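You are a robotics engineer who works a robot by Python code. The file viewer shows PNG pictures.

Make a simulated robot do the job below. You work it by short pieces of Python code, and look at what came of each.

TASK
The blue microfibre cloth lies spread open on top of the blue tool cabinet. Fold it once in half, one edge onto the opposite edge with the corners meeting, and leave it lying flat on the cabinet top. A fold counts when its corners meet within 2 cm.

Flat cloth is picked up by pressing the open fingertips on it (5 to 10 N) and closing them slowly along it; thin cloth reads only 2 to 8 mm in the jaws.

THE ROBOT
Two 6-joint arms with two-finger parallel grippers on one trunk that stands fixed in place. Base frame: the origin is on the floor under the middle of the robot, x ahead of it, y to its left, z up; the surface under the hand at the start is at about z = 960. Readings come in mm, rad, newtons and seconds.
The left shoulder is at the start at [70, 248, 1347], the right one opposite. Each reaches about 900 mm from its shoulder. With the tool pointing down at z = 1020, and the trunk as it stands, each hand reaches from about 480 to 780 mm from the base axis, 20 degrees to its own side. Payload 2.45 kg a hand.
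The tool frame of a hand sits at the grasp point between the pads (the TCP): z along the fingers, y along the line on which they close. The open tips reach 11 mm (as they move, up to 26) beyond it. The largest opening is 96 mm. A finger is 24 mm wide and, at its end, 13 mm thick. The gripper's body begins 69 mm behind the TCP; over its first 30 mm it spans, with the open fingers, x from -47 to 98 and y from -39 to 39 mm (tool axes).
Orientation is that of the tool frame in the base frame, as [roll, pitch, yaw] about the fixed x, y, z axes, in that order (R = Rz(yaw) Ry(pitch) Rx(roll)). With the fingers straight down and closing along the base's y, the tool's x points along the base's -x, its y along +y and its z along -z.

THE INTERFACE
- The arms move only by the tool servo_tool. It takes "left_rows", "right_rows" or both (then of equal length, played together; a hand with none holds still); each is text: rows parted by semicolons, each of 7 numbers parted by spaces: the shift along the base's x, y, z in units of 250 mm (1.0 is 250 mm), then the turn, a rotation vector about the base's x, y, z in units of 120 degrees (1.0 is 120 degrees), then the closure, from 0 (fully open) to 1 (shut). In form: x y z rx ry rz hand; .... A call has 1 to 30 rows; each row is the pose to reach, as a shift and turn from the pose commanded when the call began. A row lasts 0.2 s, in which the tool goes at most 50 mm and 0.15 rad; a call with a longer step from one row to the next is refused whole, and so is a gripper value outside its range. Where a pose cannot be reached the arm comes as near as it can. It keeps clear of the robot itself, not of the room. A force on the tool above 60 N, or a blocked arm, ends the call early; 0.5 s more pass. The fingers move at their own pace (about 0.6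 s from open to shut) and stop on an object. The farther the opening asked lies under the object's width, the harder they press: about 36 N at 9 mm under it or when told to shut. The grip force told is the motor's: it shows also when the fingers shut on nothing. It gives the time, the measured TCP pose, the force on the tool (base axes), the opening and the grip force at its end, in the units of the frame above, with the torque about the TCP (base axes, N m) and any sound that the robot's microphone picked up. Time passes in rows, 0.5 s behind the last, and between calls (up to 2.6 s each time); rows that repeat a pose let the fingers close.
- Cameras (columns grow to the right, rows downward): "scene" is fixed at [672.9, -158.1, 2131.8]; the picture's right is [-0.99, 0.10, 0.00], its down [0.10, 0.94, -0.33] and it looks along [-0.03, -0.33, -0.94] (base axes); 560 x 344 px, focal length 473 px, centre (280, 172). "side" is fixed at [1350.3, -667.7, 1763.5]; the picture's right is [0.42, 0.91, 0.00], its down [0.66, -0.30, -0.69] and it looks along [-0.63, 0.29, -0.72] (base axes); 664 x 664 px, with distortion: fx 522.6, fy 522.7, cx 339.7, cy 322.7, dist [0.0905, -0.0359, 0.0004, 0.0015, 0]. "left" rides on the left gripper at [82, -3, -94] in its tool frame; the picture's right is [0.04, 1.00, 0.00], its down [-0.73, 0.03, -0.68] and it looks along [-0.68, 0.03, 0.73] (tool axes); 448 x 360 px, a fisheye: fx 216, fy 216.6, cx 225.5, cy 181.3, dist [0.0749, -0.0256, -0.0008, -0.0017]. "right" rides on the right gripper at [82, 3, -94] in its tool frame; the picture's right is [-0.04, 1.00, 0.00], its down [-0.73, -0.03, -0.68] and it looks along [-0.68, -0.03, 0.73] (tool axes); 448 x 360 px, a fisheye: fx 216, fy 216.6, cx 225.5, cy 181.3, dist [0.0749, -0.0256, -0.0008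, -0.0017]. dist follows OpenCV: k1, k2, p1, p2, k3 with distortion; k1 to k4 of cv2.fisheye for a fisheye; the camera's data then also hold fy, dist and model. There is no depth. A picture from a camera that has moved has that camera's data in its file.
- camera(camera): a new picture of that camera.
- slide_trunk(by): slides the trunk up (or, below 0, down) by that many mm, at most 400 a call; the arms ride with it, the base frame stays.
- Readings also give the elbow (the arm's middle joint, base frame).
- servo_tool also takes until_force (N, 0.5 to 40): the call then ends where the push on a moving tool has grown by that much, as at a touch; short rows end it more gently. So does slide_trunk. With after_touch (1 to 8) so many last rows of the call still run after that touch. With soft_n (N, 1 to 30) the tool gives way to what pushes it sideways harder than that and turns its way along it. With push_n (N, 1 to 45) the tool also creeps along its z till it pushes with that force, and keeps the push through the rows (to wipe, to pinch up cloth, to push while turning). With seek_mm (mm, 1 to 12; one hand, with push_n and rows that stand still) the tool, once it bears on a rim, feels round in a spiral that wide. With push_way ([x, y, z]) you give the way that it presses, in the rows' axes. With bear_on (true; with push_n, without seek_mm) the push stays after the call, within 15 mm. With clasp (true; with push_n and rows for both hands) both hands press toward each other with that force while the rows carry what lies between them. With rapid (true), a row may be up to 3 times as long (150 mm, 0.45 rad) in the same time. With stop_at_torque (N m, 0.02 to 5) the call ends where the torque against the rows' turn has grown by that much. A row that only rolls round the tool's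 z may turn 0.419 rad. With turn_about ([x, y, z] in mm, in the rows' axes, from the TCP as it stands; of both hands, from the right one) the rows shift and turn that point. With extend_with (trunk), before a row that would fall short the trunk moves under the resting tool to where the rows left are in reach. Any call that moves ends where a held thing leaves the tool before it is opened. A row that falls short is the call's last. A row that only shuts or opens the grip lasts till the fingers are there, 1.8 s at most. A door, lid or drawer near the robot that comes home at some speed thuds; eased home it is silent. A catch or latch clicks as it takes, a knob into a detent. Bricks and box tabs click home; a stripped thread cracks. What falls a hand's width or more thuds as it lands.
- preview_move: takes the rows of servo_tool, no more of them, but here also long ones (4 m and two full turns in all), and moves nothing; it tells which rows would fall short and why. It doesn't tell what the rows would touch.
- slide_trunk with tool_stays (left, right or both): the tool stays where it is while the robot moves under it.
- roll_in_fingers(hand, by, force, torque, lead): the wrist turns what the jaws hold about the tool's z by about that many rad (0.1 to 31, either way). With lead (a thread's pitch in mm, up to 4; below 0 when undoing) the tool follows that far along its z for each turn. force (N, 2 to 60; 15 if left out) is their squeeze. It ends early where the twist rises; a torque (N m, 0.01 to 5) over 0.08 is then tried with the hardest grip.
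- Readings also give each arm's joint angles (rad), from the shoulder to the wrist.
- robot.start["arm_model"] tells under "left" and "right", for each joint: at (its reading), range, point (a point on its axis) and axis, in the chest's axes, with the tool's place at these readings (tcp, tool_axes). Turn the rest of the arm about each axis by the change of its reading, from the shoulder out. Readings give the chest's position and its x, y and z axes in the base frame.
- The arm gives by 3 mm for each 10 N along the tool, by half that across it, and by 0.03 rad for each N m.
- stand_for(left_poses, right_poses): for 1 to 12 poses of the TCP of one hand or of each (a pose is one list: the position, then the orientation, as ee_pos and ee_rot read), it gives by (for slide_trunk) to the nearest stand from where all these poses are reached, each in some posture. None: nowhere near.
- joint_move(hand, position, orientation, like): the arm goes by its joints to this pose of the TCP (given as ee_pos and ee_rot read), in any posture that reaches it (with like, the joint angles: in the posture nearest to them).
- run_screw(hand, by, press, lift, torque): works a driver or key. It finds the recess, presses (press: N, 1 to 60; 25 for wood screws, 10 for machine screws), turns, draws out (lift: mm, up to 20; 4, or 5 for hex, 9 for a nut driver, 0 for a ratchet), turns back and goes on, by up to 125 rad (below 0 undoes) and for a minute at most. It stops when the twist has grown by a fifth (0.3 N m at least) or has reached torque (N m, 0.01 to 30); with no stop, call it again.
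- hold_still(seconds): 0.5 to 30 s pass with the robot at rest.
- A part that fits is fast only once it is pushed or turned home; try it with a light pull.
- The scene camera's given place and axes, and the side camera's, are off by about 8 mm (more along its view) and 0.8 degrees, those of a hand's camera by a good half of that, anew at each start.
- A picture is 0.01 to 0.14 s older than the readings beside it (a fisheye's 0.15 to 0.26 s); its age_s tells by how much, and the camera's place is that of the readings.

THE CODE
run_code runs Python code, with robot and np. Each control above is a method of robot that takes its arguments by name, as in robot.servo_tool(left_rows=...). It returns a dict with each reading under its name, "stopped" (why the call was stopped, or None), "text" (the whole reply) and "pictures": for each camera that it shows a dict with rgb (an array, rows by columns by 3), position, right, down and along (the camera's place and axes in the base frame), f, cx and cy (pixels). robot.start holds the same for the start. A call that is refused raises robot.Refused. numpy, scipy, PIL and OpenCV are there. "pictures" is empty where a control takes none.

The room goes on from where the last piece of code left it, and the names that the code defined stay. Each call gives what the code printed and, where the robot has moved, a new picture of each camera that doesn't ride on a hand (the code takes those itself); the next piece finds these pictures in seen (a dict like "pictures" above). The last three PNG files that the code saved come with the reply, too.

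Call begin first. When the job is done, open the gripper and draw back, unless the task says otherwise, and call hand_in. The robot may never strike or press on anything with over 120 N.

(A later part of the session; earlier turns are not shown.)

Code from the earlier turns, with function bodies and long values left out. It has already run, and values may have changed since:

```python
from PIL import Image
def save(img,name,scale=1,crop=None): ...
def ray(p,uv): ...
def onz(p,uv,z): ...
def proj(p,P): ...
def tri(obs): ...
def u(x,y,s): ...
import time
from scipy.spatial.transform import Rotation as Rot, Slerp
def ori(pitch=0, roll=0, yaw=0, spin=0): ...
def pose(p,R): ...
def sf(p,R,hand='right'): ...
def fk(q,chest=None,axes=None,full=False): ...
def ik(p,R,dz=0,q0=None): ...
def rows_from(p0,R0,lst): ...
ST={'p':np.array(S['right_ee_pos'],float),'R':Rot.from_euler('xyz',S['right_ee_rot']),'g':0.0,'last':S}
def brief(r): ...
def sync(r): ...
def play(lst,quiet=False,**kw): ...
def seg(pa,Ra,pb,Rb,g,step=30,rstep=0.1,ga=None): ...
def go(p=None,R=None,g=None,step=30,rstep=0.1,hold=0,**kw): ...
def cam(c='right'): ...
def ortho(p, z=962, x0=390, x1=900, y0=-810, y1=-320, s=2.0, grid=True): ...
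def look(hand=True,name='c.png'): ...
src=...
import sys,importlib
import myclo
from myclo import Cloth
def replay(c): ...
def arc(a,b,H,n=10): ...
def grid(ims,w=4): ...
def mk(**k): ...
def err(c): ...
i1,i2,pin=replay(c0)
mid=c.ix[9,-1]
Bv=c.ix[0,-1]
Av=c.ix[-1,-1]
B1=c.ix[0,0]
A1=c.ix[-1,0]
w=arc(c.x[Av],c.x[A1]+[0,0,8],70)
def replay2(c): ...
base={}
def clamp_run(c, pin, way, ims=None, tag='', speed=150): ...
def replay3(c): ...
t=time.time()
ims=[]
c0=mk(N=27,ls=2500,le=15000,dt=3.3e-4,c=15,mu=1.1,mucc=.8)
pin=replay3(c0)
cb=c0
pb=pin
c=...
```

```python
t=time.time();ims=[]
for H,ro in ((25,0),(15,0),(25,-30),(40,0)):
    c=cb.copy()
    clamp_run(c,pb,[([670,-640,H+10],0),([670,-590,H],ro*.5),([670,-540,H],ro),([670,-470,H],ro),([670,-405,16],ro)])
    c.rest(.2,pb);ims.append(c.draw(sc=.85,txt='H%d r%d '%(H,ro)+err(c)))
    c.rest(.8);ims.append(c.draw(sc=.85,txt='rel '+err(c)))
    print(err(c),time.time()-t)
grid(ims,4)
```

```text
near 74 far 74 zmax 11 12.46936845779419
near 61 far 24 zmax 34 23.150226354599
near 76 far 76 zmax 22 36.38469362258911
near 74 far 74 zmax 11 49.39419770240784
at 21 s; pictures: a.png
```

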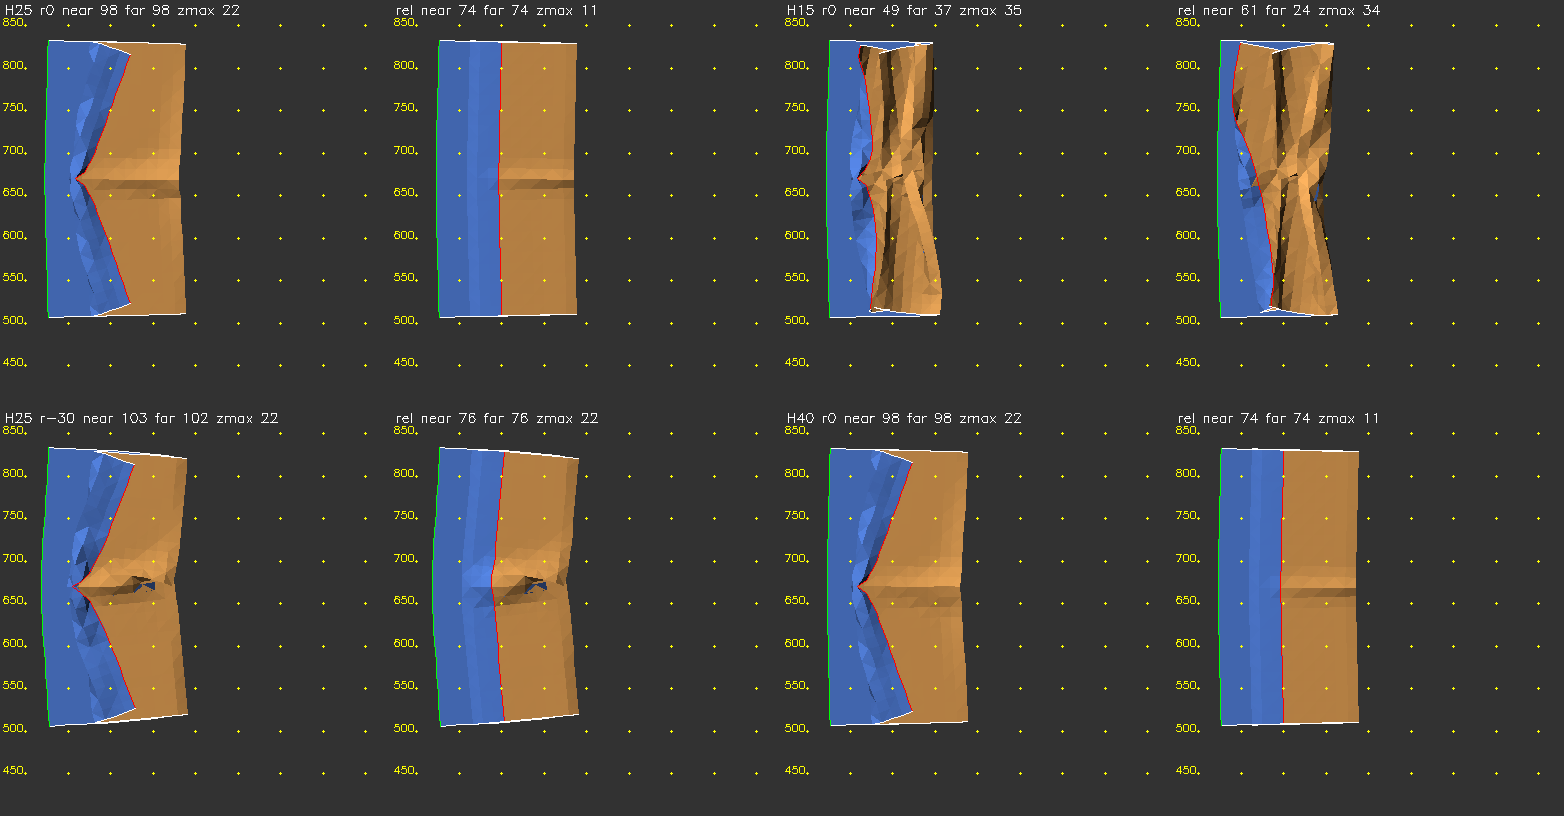

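```python
src2=src.replace("dt=5e-4,th=3.5):","dt=5e-4,th=3.5,ang=True):").replace(
"        s.Lp=(s.Dt@s.D).tocsr()",
"        s.Lp=(s.Dt@s.D).tocsr();s.ang=ang;s.AB=sp.vstack([A,B]).tocsr();s.ABt=s.AB.T.tocsr();s.kb=c**3*G/h**2").replace(
"        if s.k%16==0: s.broad()",
"""        if s.ang:
            e=s.AB@x;th=2*np.arcsin(np.clip(np.sqrt(dot(e,e))/(2*s.h),1e-4,.99));F-=s.ABt@(e*(s.kb*(th/np.sin(th)-1))[:,None])
        if s.k%16==0: s.broad()""")
open('myclo.py','w').write(src2);importlib.reload(myclo);Cloth=myclo.Cloth
def mk(**k):
    a=dict(N=27,ls=2500,le=15000,dt=3.3e-4,c=15,mu=1.0,mucc=.7);a.update(k);return Cloth(**a)
def strip_run(c,pin,way,**k): clamp_run(c,pin,way,**k)
t=time.time();ims=[]
for name in ('par','sand','perp'):
    c=mk();c.rest(.05);m=13
    if name=='par':
        pin=replay3(c);way=[([670,-640,40],0),([670,-590,30],0),([670,-540,30],0),([670,-470,30],0),([670,-400,20],0)]
    elif name=='sand':
        pin=np.array([c.ix[m,-1],c.ix[m,-2]]);way=[([670,-675,20],60),([670,-630,30],110),([670,-560,35],140),([670,-470,30],140),([670,-382,16],140)]
    else:
        pin=np.array([c.ix[m-1,-1],c.ix[m+1,-1],c.ix[m-1,-2],c.ix[m+1,-2]]);c.x[c.ix[m,:],2]+=1.5
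        b=c.x[pin].copy();b[:,0]=670+np.array([-2,2,-2,2]);c.carry(pin,[b],speed=60)
        way=[([670,-675,20],30),([670,-630,30],70),([670,-560,35],75),([670,-470,30],75),([670,-382,16],75)]
    clamp_run(c,pin,way,ims,name);c.rest(.7);ims.append(c.draw(sc=.85,txt='rel '+err(c)));print(name,err(c),time.time()-t)
ims=[im for i,im in enumerate(ims) if i%6]
grid(ims,5)
```

```text
Traceback (most recent call last):
  File "code19", line 9, in <module>
    open('myclo.py','w').write(src2);importlib.reload(myclo);Cloth=myclo.Cloth
                                     ~~~~~~~~~~~~~~~~^^^^^^^
ImportError: module myclo not in sys.modules
at 21 s; pictures: none, as the robot has not moved
```

```python
NS={};exec(src2,NS);Cloth=NS['Cloth']
def mk(**k):
    a=dict(N=27,ls=2500,le=15000,dt=3.3e-4,c=15,mu=1.0,mucc=.7);a.update(k);return Cloth(**a)
t=time.time();ims=[]
for name in ('par','sand','perp'):
    c=mk();c.rest(.05);m=13
    if name=='par':
        pin=replay3(c);way=[([670,-640,40],0),([670,-590,30],0),([670,-540,30],0),([670,-470,30],0),([670,-400,20],0)]
    elif name=='sand':
        pin=np.array([c.ix[m,-1],c.ix[m,-2]]);way=[([670,-675,20],60),([670,-630,30],110),([670,-560,35],140),([670,-470,30],140),([670,-382,16],140)]
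    else:
        pin=np.array([c.ix[m-1,-1],c.ix[m+1,-1],c.ix[m-1,-2],c.ix[m+1,-2]]);c.x[c.ix[m,:],2]+=1.5
        b=c.x[pin].copy();b[:,0]=670+np.array([-2,2,-2,2]);c.carry(pin,[b],speed=60)
        way=[([670,-675,20],30),([670,-630,30],70),([670,-560,35],75),([670,-470,30],75),([670,-382,16],75)]
    clamp_run(c,pin,way,ims,name);c.rest(.7);ims.append(c.draw(sc=.85,txt='rel '+err(c)));print(name,err(c),time.time()-t)
ims=[im for i,im in enumerate(ims) if i%6]
grid(ims,5)
```

```text
par near 16 far 16 zmax 15 15.24894642829895
sand near 2 far 2 zmax 12 28.451107025146484
perp near 22 far 22 zmax 19 43.123624086380005
at 21 s; pictures: a.png
```

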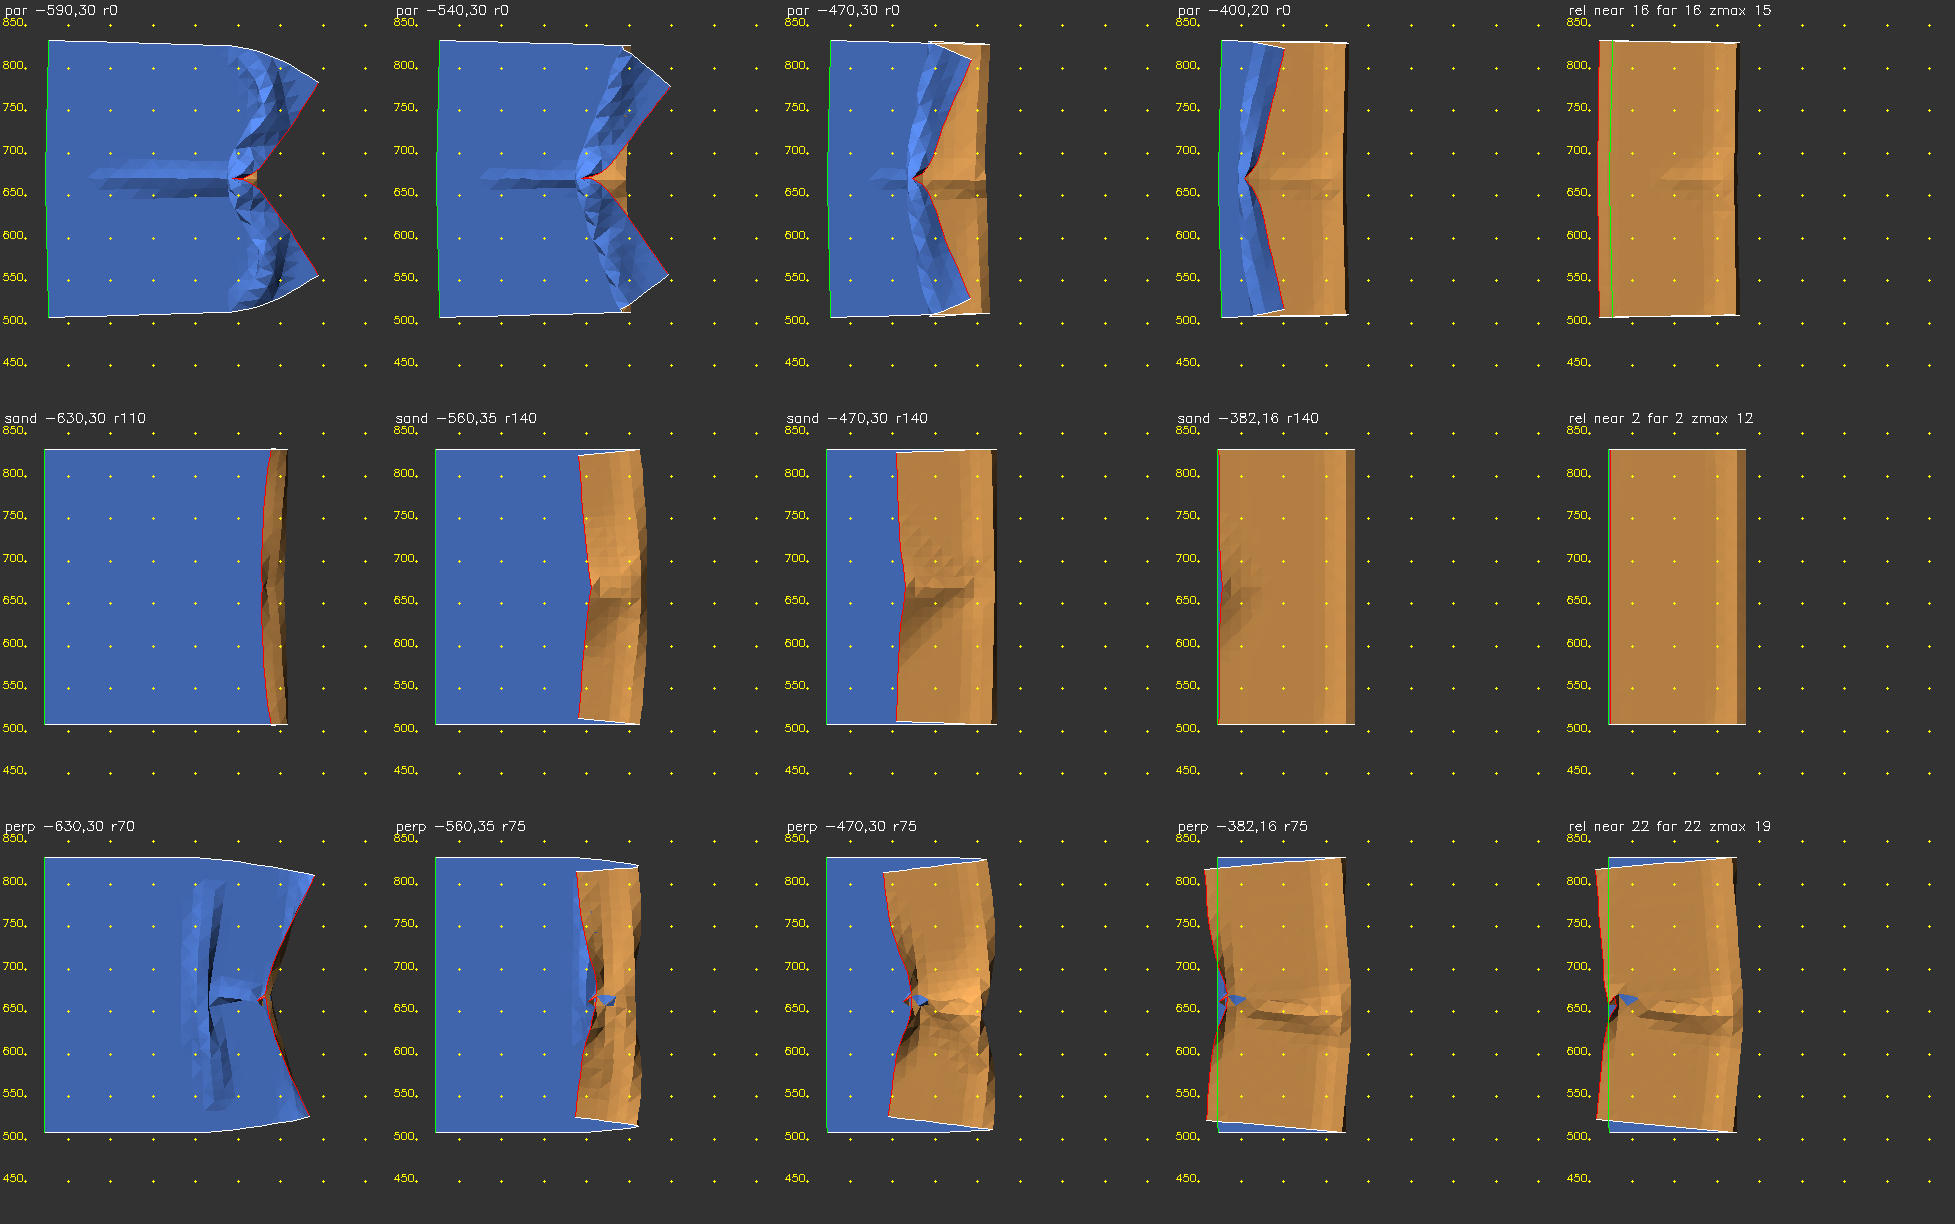

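```python
R25=ori(25)
print(robot.preview_move(right_rows=rows_from(ST['p'],ST['R'],[([670,y,1015],R25,1) for y in (-620,-550,-480,-420,-380)]))['text'])
r=go([670,-636,1025],R25,step=6)
L1=look(False,'a.png')
r=go([670,-590,1015],R25,step=6)
L=look()
```

```text
every row is in reach
t 22.8 stop: None | p [ 669.5 -635.5 1021.5] z [ 0.43  0.   -0.91] y [0. 1. 0.] F [-0.1, -0.5, 0.0] w 4.4 gf 24.4
    {"right joints allow a turn about the tool's z of": [3.491, -2.269]}
t 24.8 stop: None | p [ 669.5 -589.5 1012.5] z [ 0.43  0.   -0.9 ] y [0. 1. 0.] F [-0.8, 0.1, -0.1] w 4.4 gf 23.3
    {"right joints allow a turn about the tool's z of": [3.491, -2.443]}
at 25 s; pictures: scene, side, a.png, c.png, b.png
```

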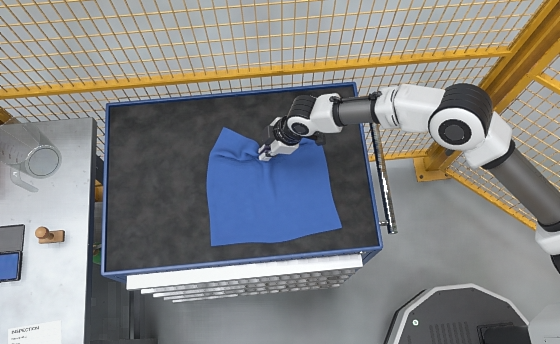

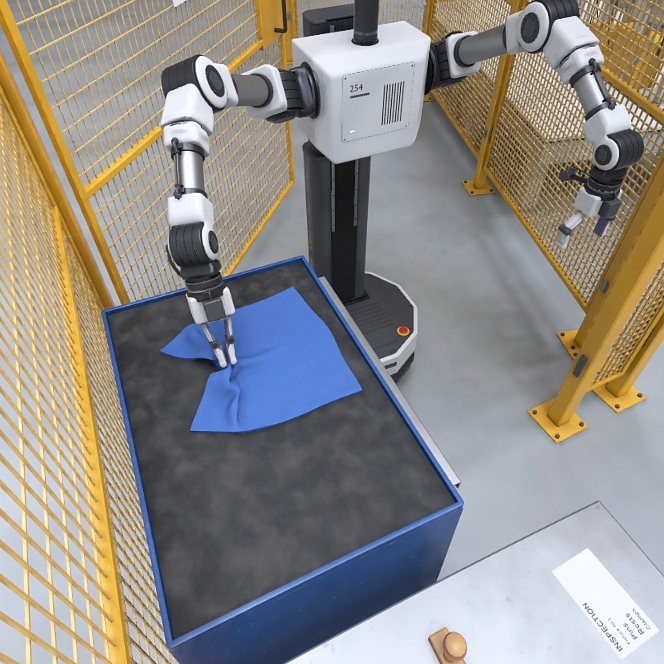

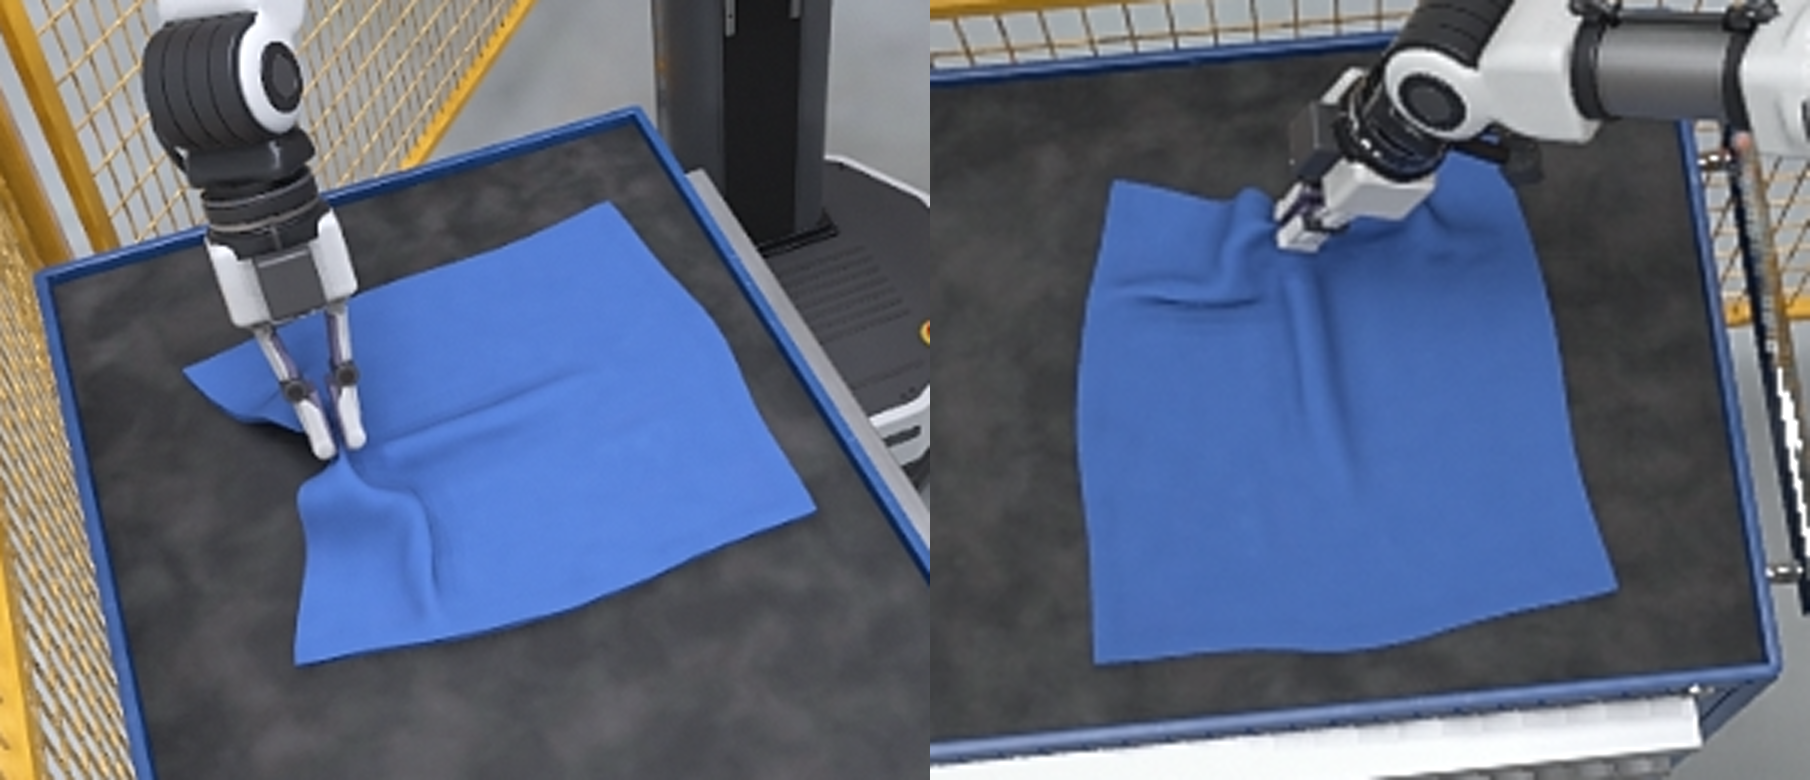

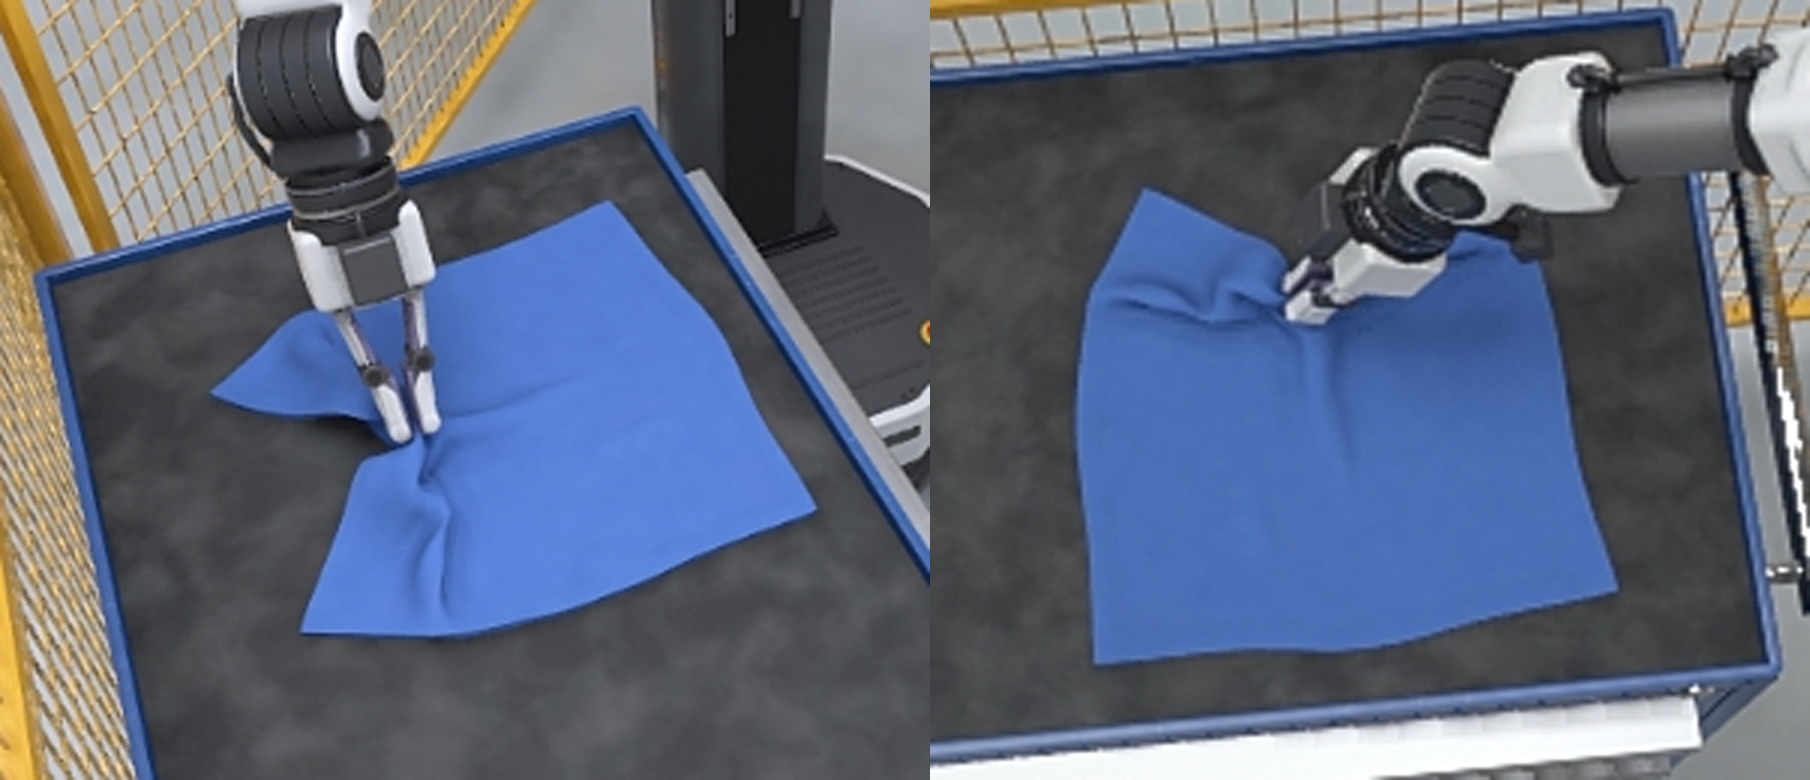

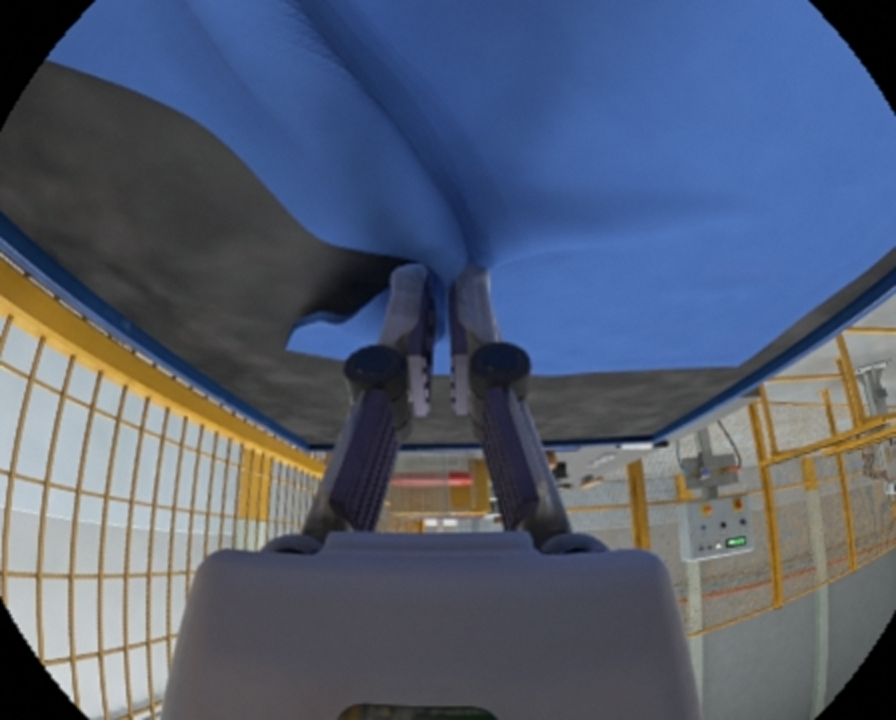

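```python
def maps(L,z=962,name='a.png',s=1.7):
    Image.fromarray(np.hstack([ortho(L['side'],z,s=s),ortho(L['scene'],z,s=s)])).save(name)
L590=L;maps(L,name='d.png')
r=go([670,-540,1015],R25,step=6)
L=look(False);L540=L;maps(L)
```

```text
t 26.9 stop: None | p [ 669.5 -539.4 1012.6] z [ 0.43  0.   -0.91] y [0. 1. 0.] F [0.2, -0.4, 0.0] w 4.4 gf 23.1
    {"right joints allow a turn about the tool's z of": [3.316, -2.618]}
at 27 s; pictures: scene, side, d.png, c.png, a.png
```

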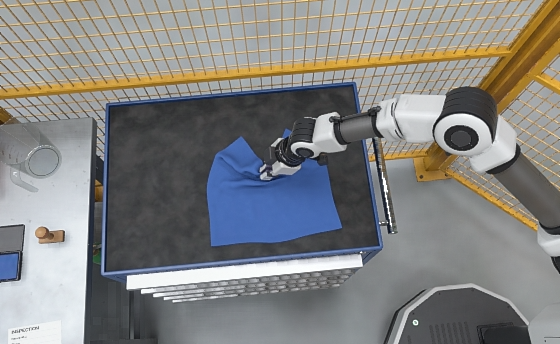

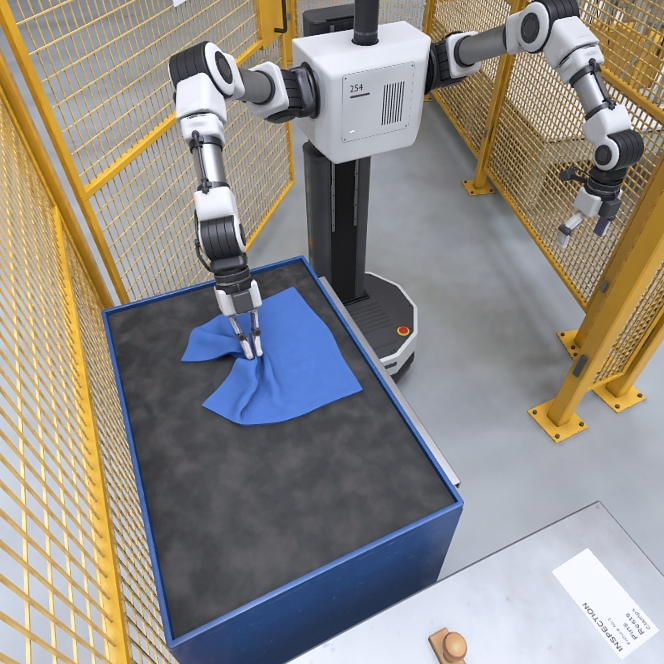

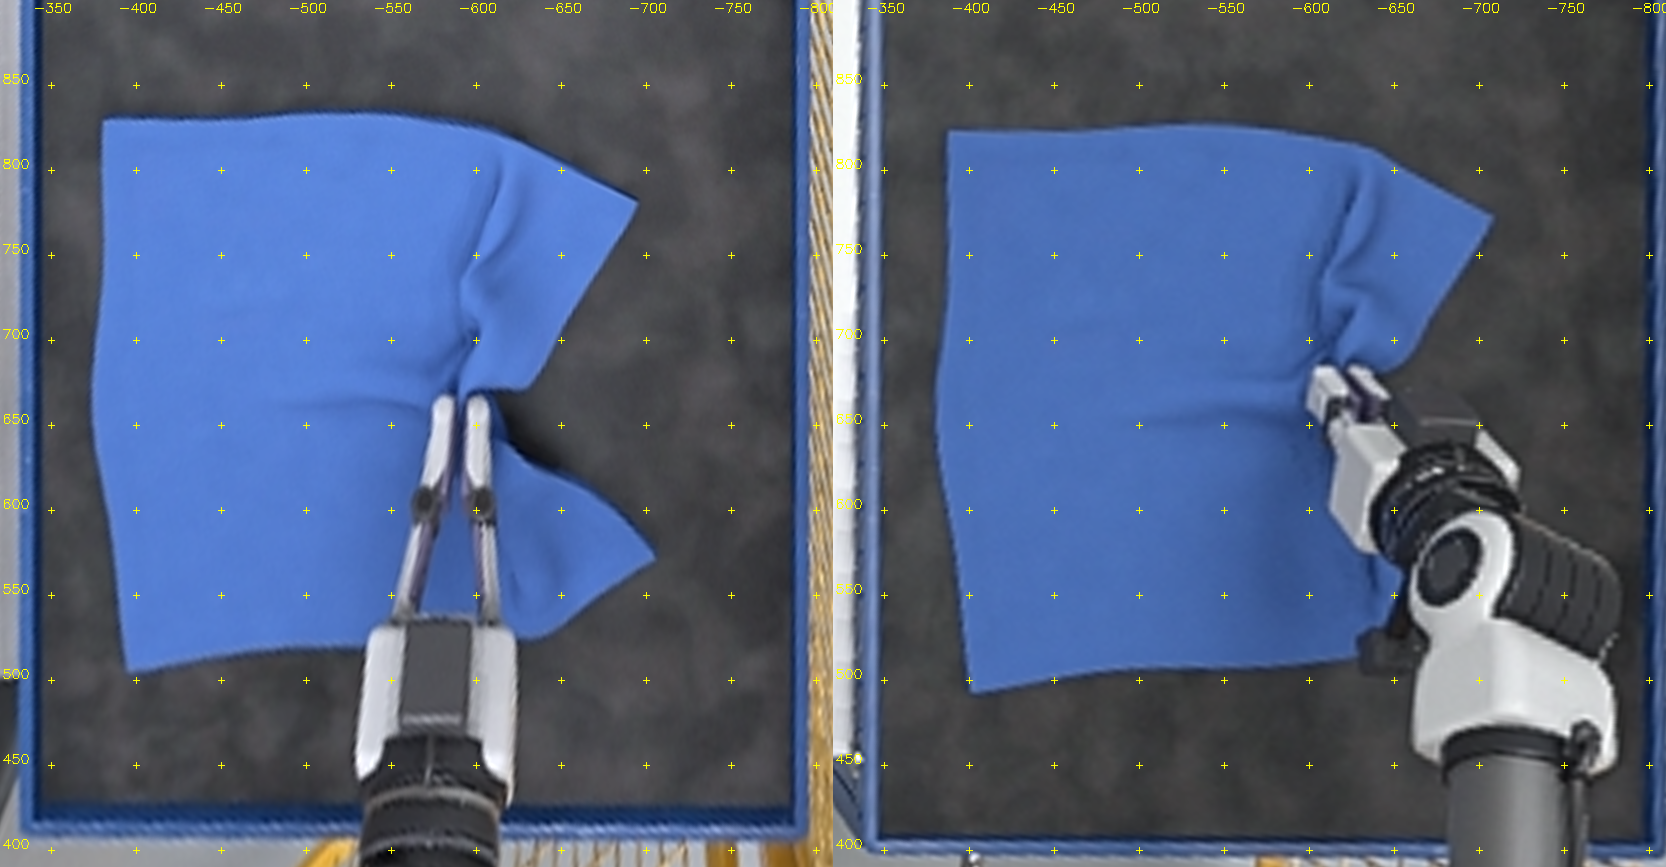

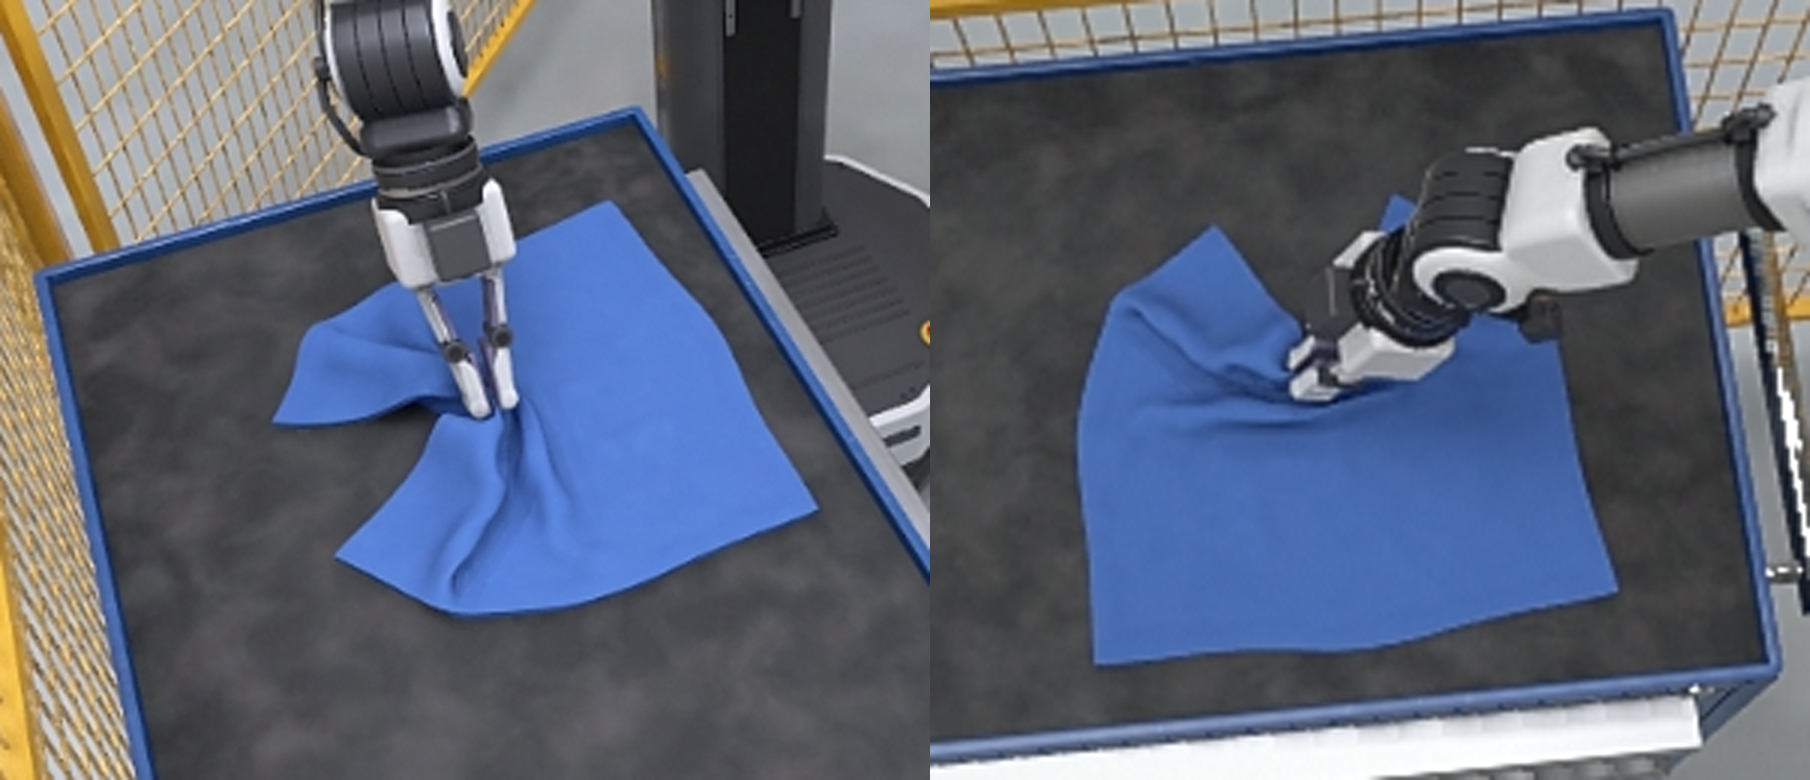

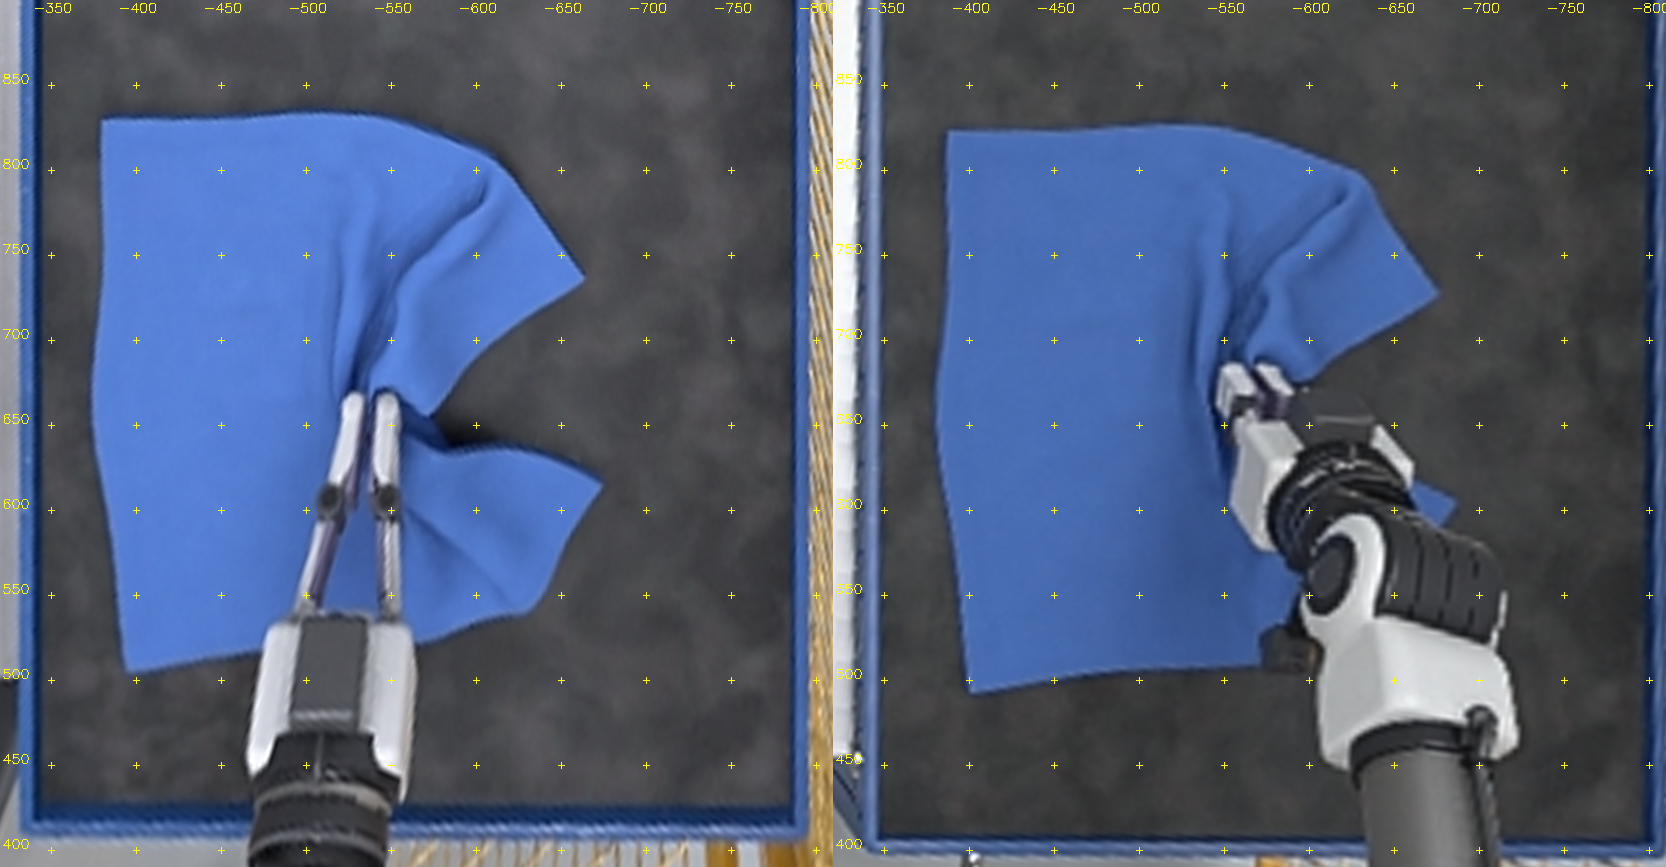

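```python
src3=src2.replace("ang=True):","ang=True,alt=True):").replace(
"add(ix[:-1,:-1],ix[1:,1:],ls*G);add(ix[1:,:-1],ix[:-1,1:],ls*G)",
"""par=((I+J)%2==1)[:-1,:-1]
        if alt: add(ix[:-1,:-1][par],ix[1:,1:][par],2*ls*G);add(ix[1:,:-1][~par],ix[:-1,1:][~par],2*ls*G)
        else: add(ix[:-1,:-1],ix[1:,1:],ls*G);add(ix[1:,:-1],ix[:-1,1:],ls*G)""")
NS={};exec(src3,NS);Cloth=NS['Cloth']
def mk(**k):
    a=dict(N=27,ls=2500,le=12000,dt=3.3e-4,c=12,mu=1.0,mucc=.9);a.update(k);return Cloth(**a)
def hist(c,ims,tag):
    pin=replay3(c);out=[c.corners()[3,:2].round()];ims.append(c.draw(sc=.85,txt=tag))
    o=c.x[pin].mean(0)
    for p in ([670,o[1]-5,38],[670,o[1]+41,29],[670,o[1]+91,29]):
        c.carry(pin,[c.x[pin]-c.x[pin].mean(0)+p],speed=100);c.rest(.15,pin);out.append(c.corners()[3,:2].round());ims.append(c.draw(sc=.85))
    print(tag,out,c.corners()[0,1].round());return pin
t=time.time();ims=[]
for k in (dict(c=12,ls=2500),dict(c=12,ls=2500,ang=False),dict(c=9,ls=2500),dict(c=12,ls=800),dict(c=15,ls=5000)):
    c=mk(**k);hist(c,ims,str(list(k.values())))
ims=[ims[j*4+i] for i in (0,1,2,3) for j in range(5)]
grid(ims,5);print(time.time()-t)
```

```text
[12, 2500] [array([ 793., -699.]), array([ 793., -699.]), array([ 790., -699.]), array([ 758., -684.])] -376.0
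[12, 2500, False] [array([ 792., -699.]), array([ 792., -699.]), array([ 791., -699.]), array([ 768., -690.])] -376.0
[9, 2500] [array([ 790., -698.]), array([ 790., -698.]), array([ 790., -698.]), array([ 756., -686.])] -376.0
[12, 800] [array([ 795., -696.]), array([ 796., -697.]), array([ 794., -696.]), array([ 767., -683.])] -373.0
[15, 5000] [array([ 793., -701.]), array([ 793., -701.]), array([ 793., -701.]), array([ 769., -690.])] -377.0
34.31450605392456
at 27 s; pictures: a.png
```

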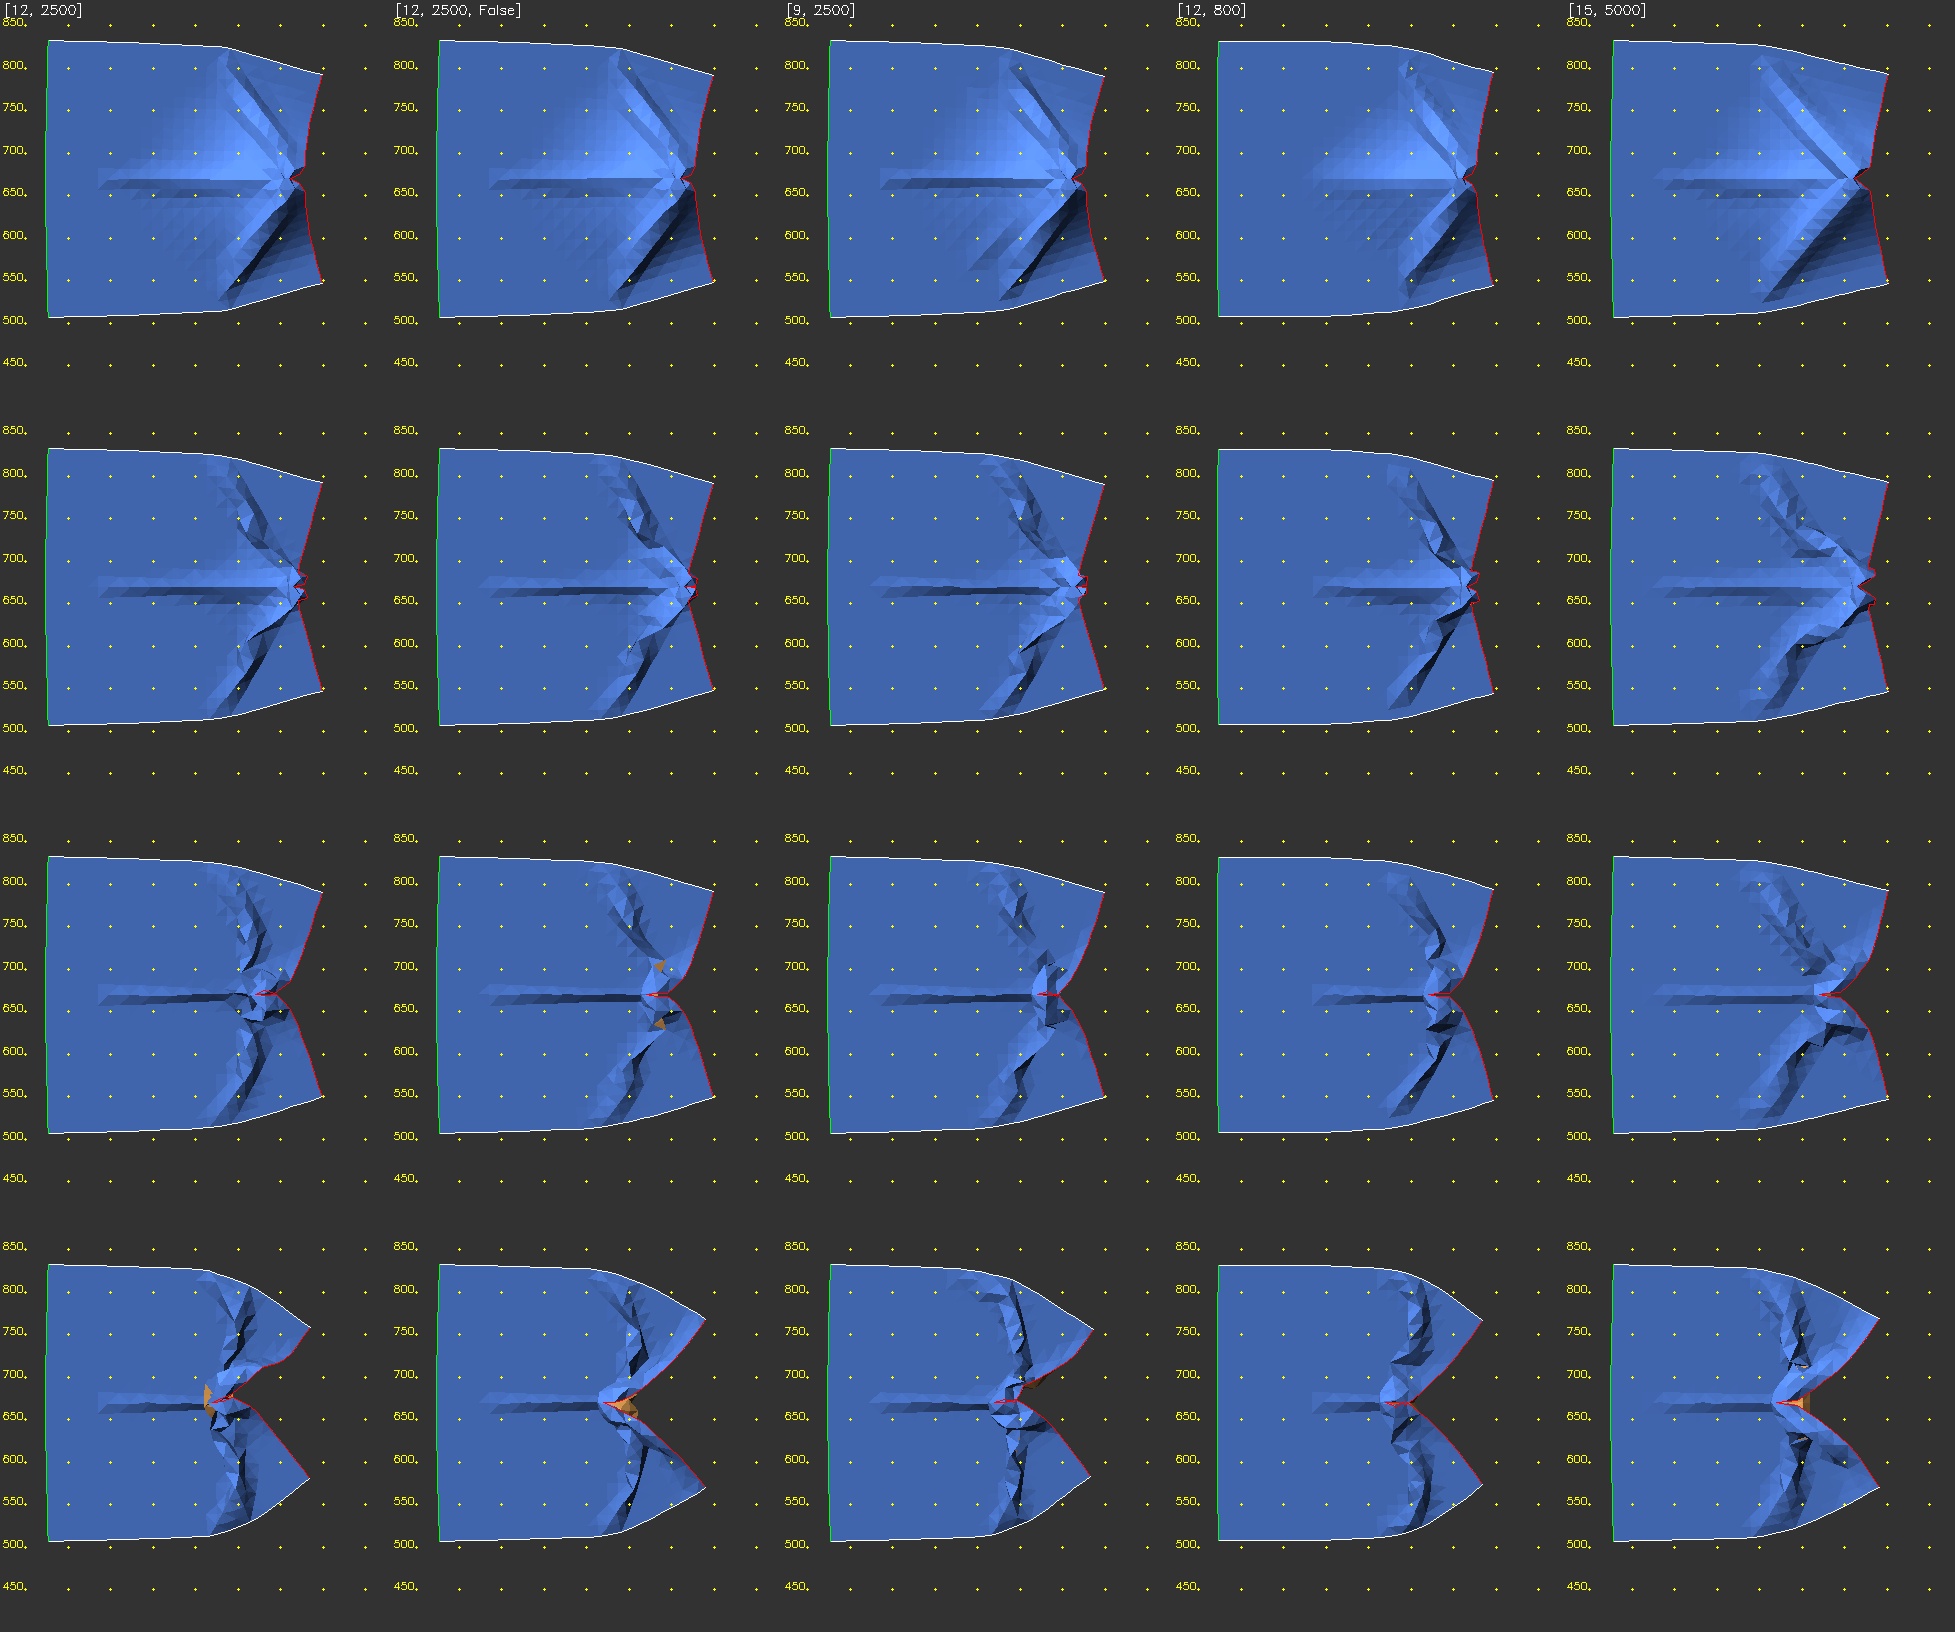

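```python
maps(L1,name='d.png')
def replay4(c):
    m=13;c.rest(.03)
    cols=[m-1,m,m+1]
    o=c.ix[cols,-1];i_=c.ix[cols,-5]
    for j,dz in ((2,1),(3,2),(4,1)): c.x[c.ix[:,-j],2]+=dz
    pin=np.r_[o,i_];b=c.x[pin].copy();b[:,2]=0;b[3:,1]-=3;b[:3,1]=b[3:,1]-16
    c.carry(pin,[b],speed=80)
    y=b[3,1]-6
    pin=np.r_[o,c.ix[cols,-2],c.ix[cols,-3],c.ix[cols,-4]];b=c.x[pin].copy()
    b[0:3,1:]=[y-10,0];b[3:6,1:]=[y-2,9];b[6:9,1:]=[y,21];b[9:,1:]=[y+2,9]
    c.carry(pin,[b],speed=60)
    pin=pin[:]; b=c.x[pin].copy()
    return pin,b
REAL=np.array([[8,-5],[57.5,-3.5],[27,-5],[57.5,0],[101.5,31]])
def hist(c,ims=None,tag=''):
    pin,b=replay4(c);out=[]
    def rec(T=.15):
        c.rest(T,pin);k=c.corners();out.append([((832-k[3,0])+(k[1,0]-508))/2,(k[3,1]+k[1,1])/2+696])
        if ims is not None and len(out)>1: ims.append(c.draw(sc=.85,txt=tag))
    rec(.05)
    c.carry(pin,[b+[0,0,30],b+[0,10,70]],speed=120);rec()
    for d in ([0,4,31],[0,50,22],[0,100,22]):
        c.carry(pin,[b+d],speed=100);rec()
    out=np.array(out);sl=c.corners()[[0,2],1].mean()+372
    return pin,b,out,sl
t=time.time();ims=[]
for k in (dict(c=15,mu=.6,alt=False),dict(c=20,mu=.6,alt=False),dict(c=15,mu=.6),dict(c=20,mu=.6),dict(c=20,mu=.9)):
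    c=mk(**k);_,_,out,sl=hist(c,ims,str(list(k.values())));print(k,out.round().tolist(),round(sl))
ims=[ims[j*4+i] for i in (0,1,2,3) for j in range(5)]
grid(ims,5);print(time.time()-t)
```

```text
{'c': 15, 'mu': 0.6, 'alt': False} [[5.0, -1.0], [53.0, -1.0], [53.0, -1.0], [49.0, -3.0], [64.0, 32.0]] -5
{'c': 20, 'mu': 0.6, 'alt': False} [[5.0, -2.0], [49.0, -2.0], [20.0, -7.0], [39.0, 1.0], [68.0, 27.0]] -5
{'c': 15, 'mu': 0.6} [[6.0, -2.0], [54.0, -1.0], [53.0, -1.0], [55.0, 0.0], [87.0, 18.0]] -6
{'c': 20, 'mu': 0.6} [[6.0, -3.0], [49.0, -1.0], [22.0, -7.0], [39.0, 1.0], [68.0, 27.0]] -5
{'c': 20, 'mu': 0.9} [[5.0, -2.0], [47.0, 0.0], [47.0, 0.0], [50.0, 1.0], [73.0, 23.0]] -2
33.030109882354736
at 27 s; pictures: d.png, a.png
```

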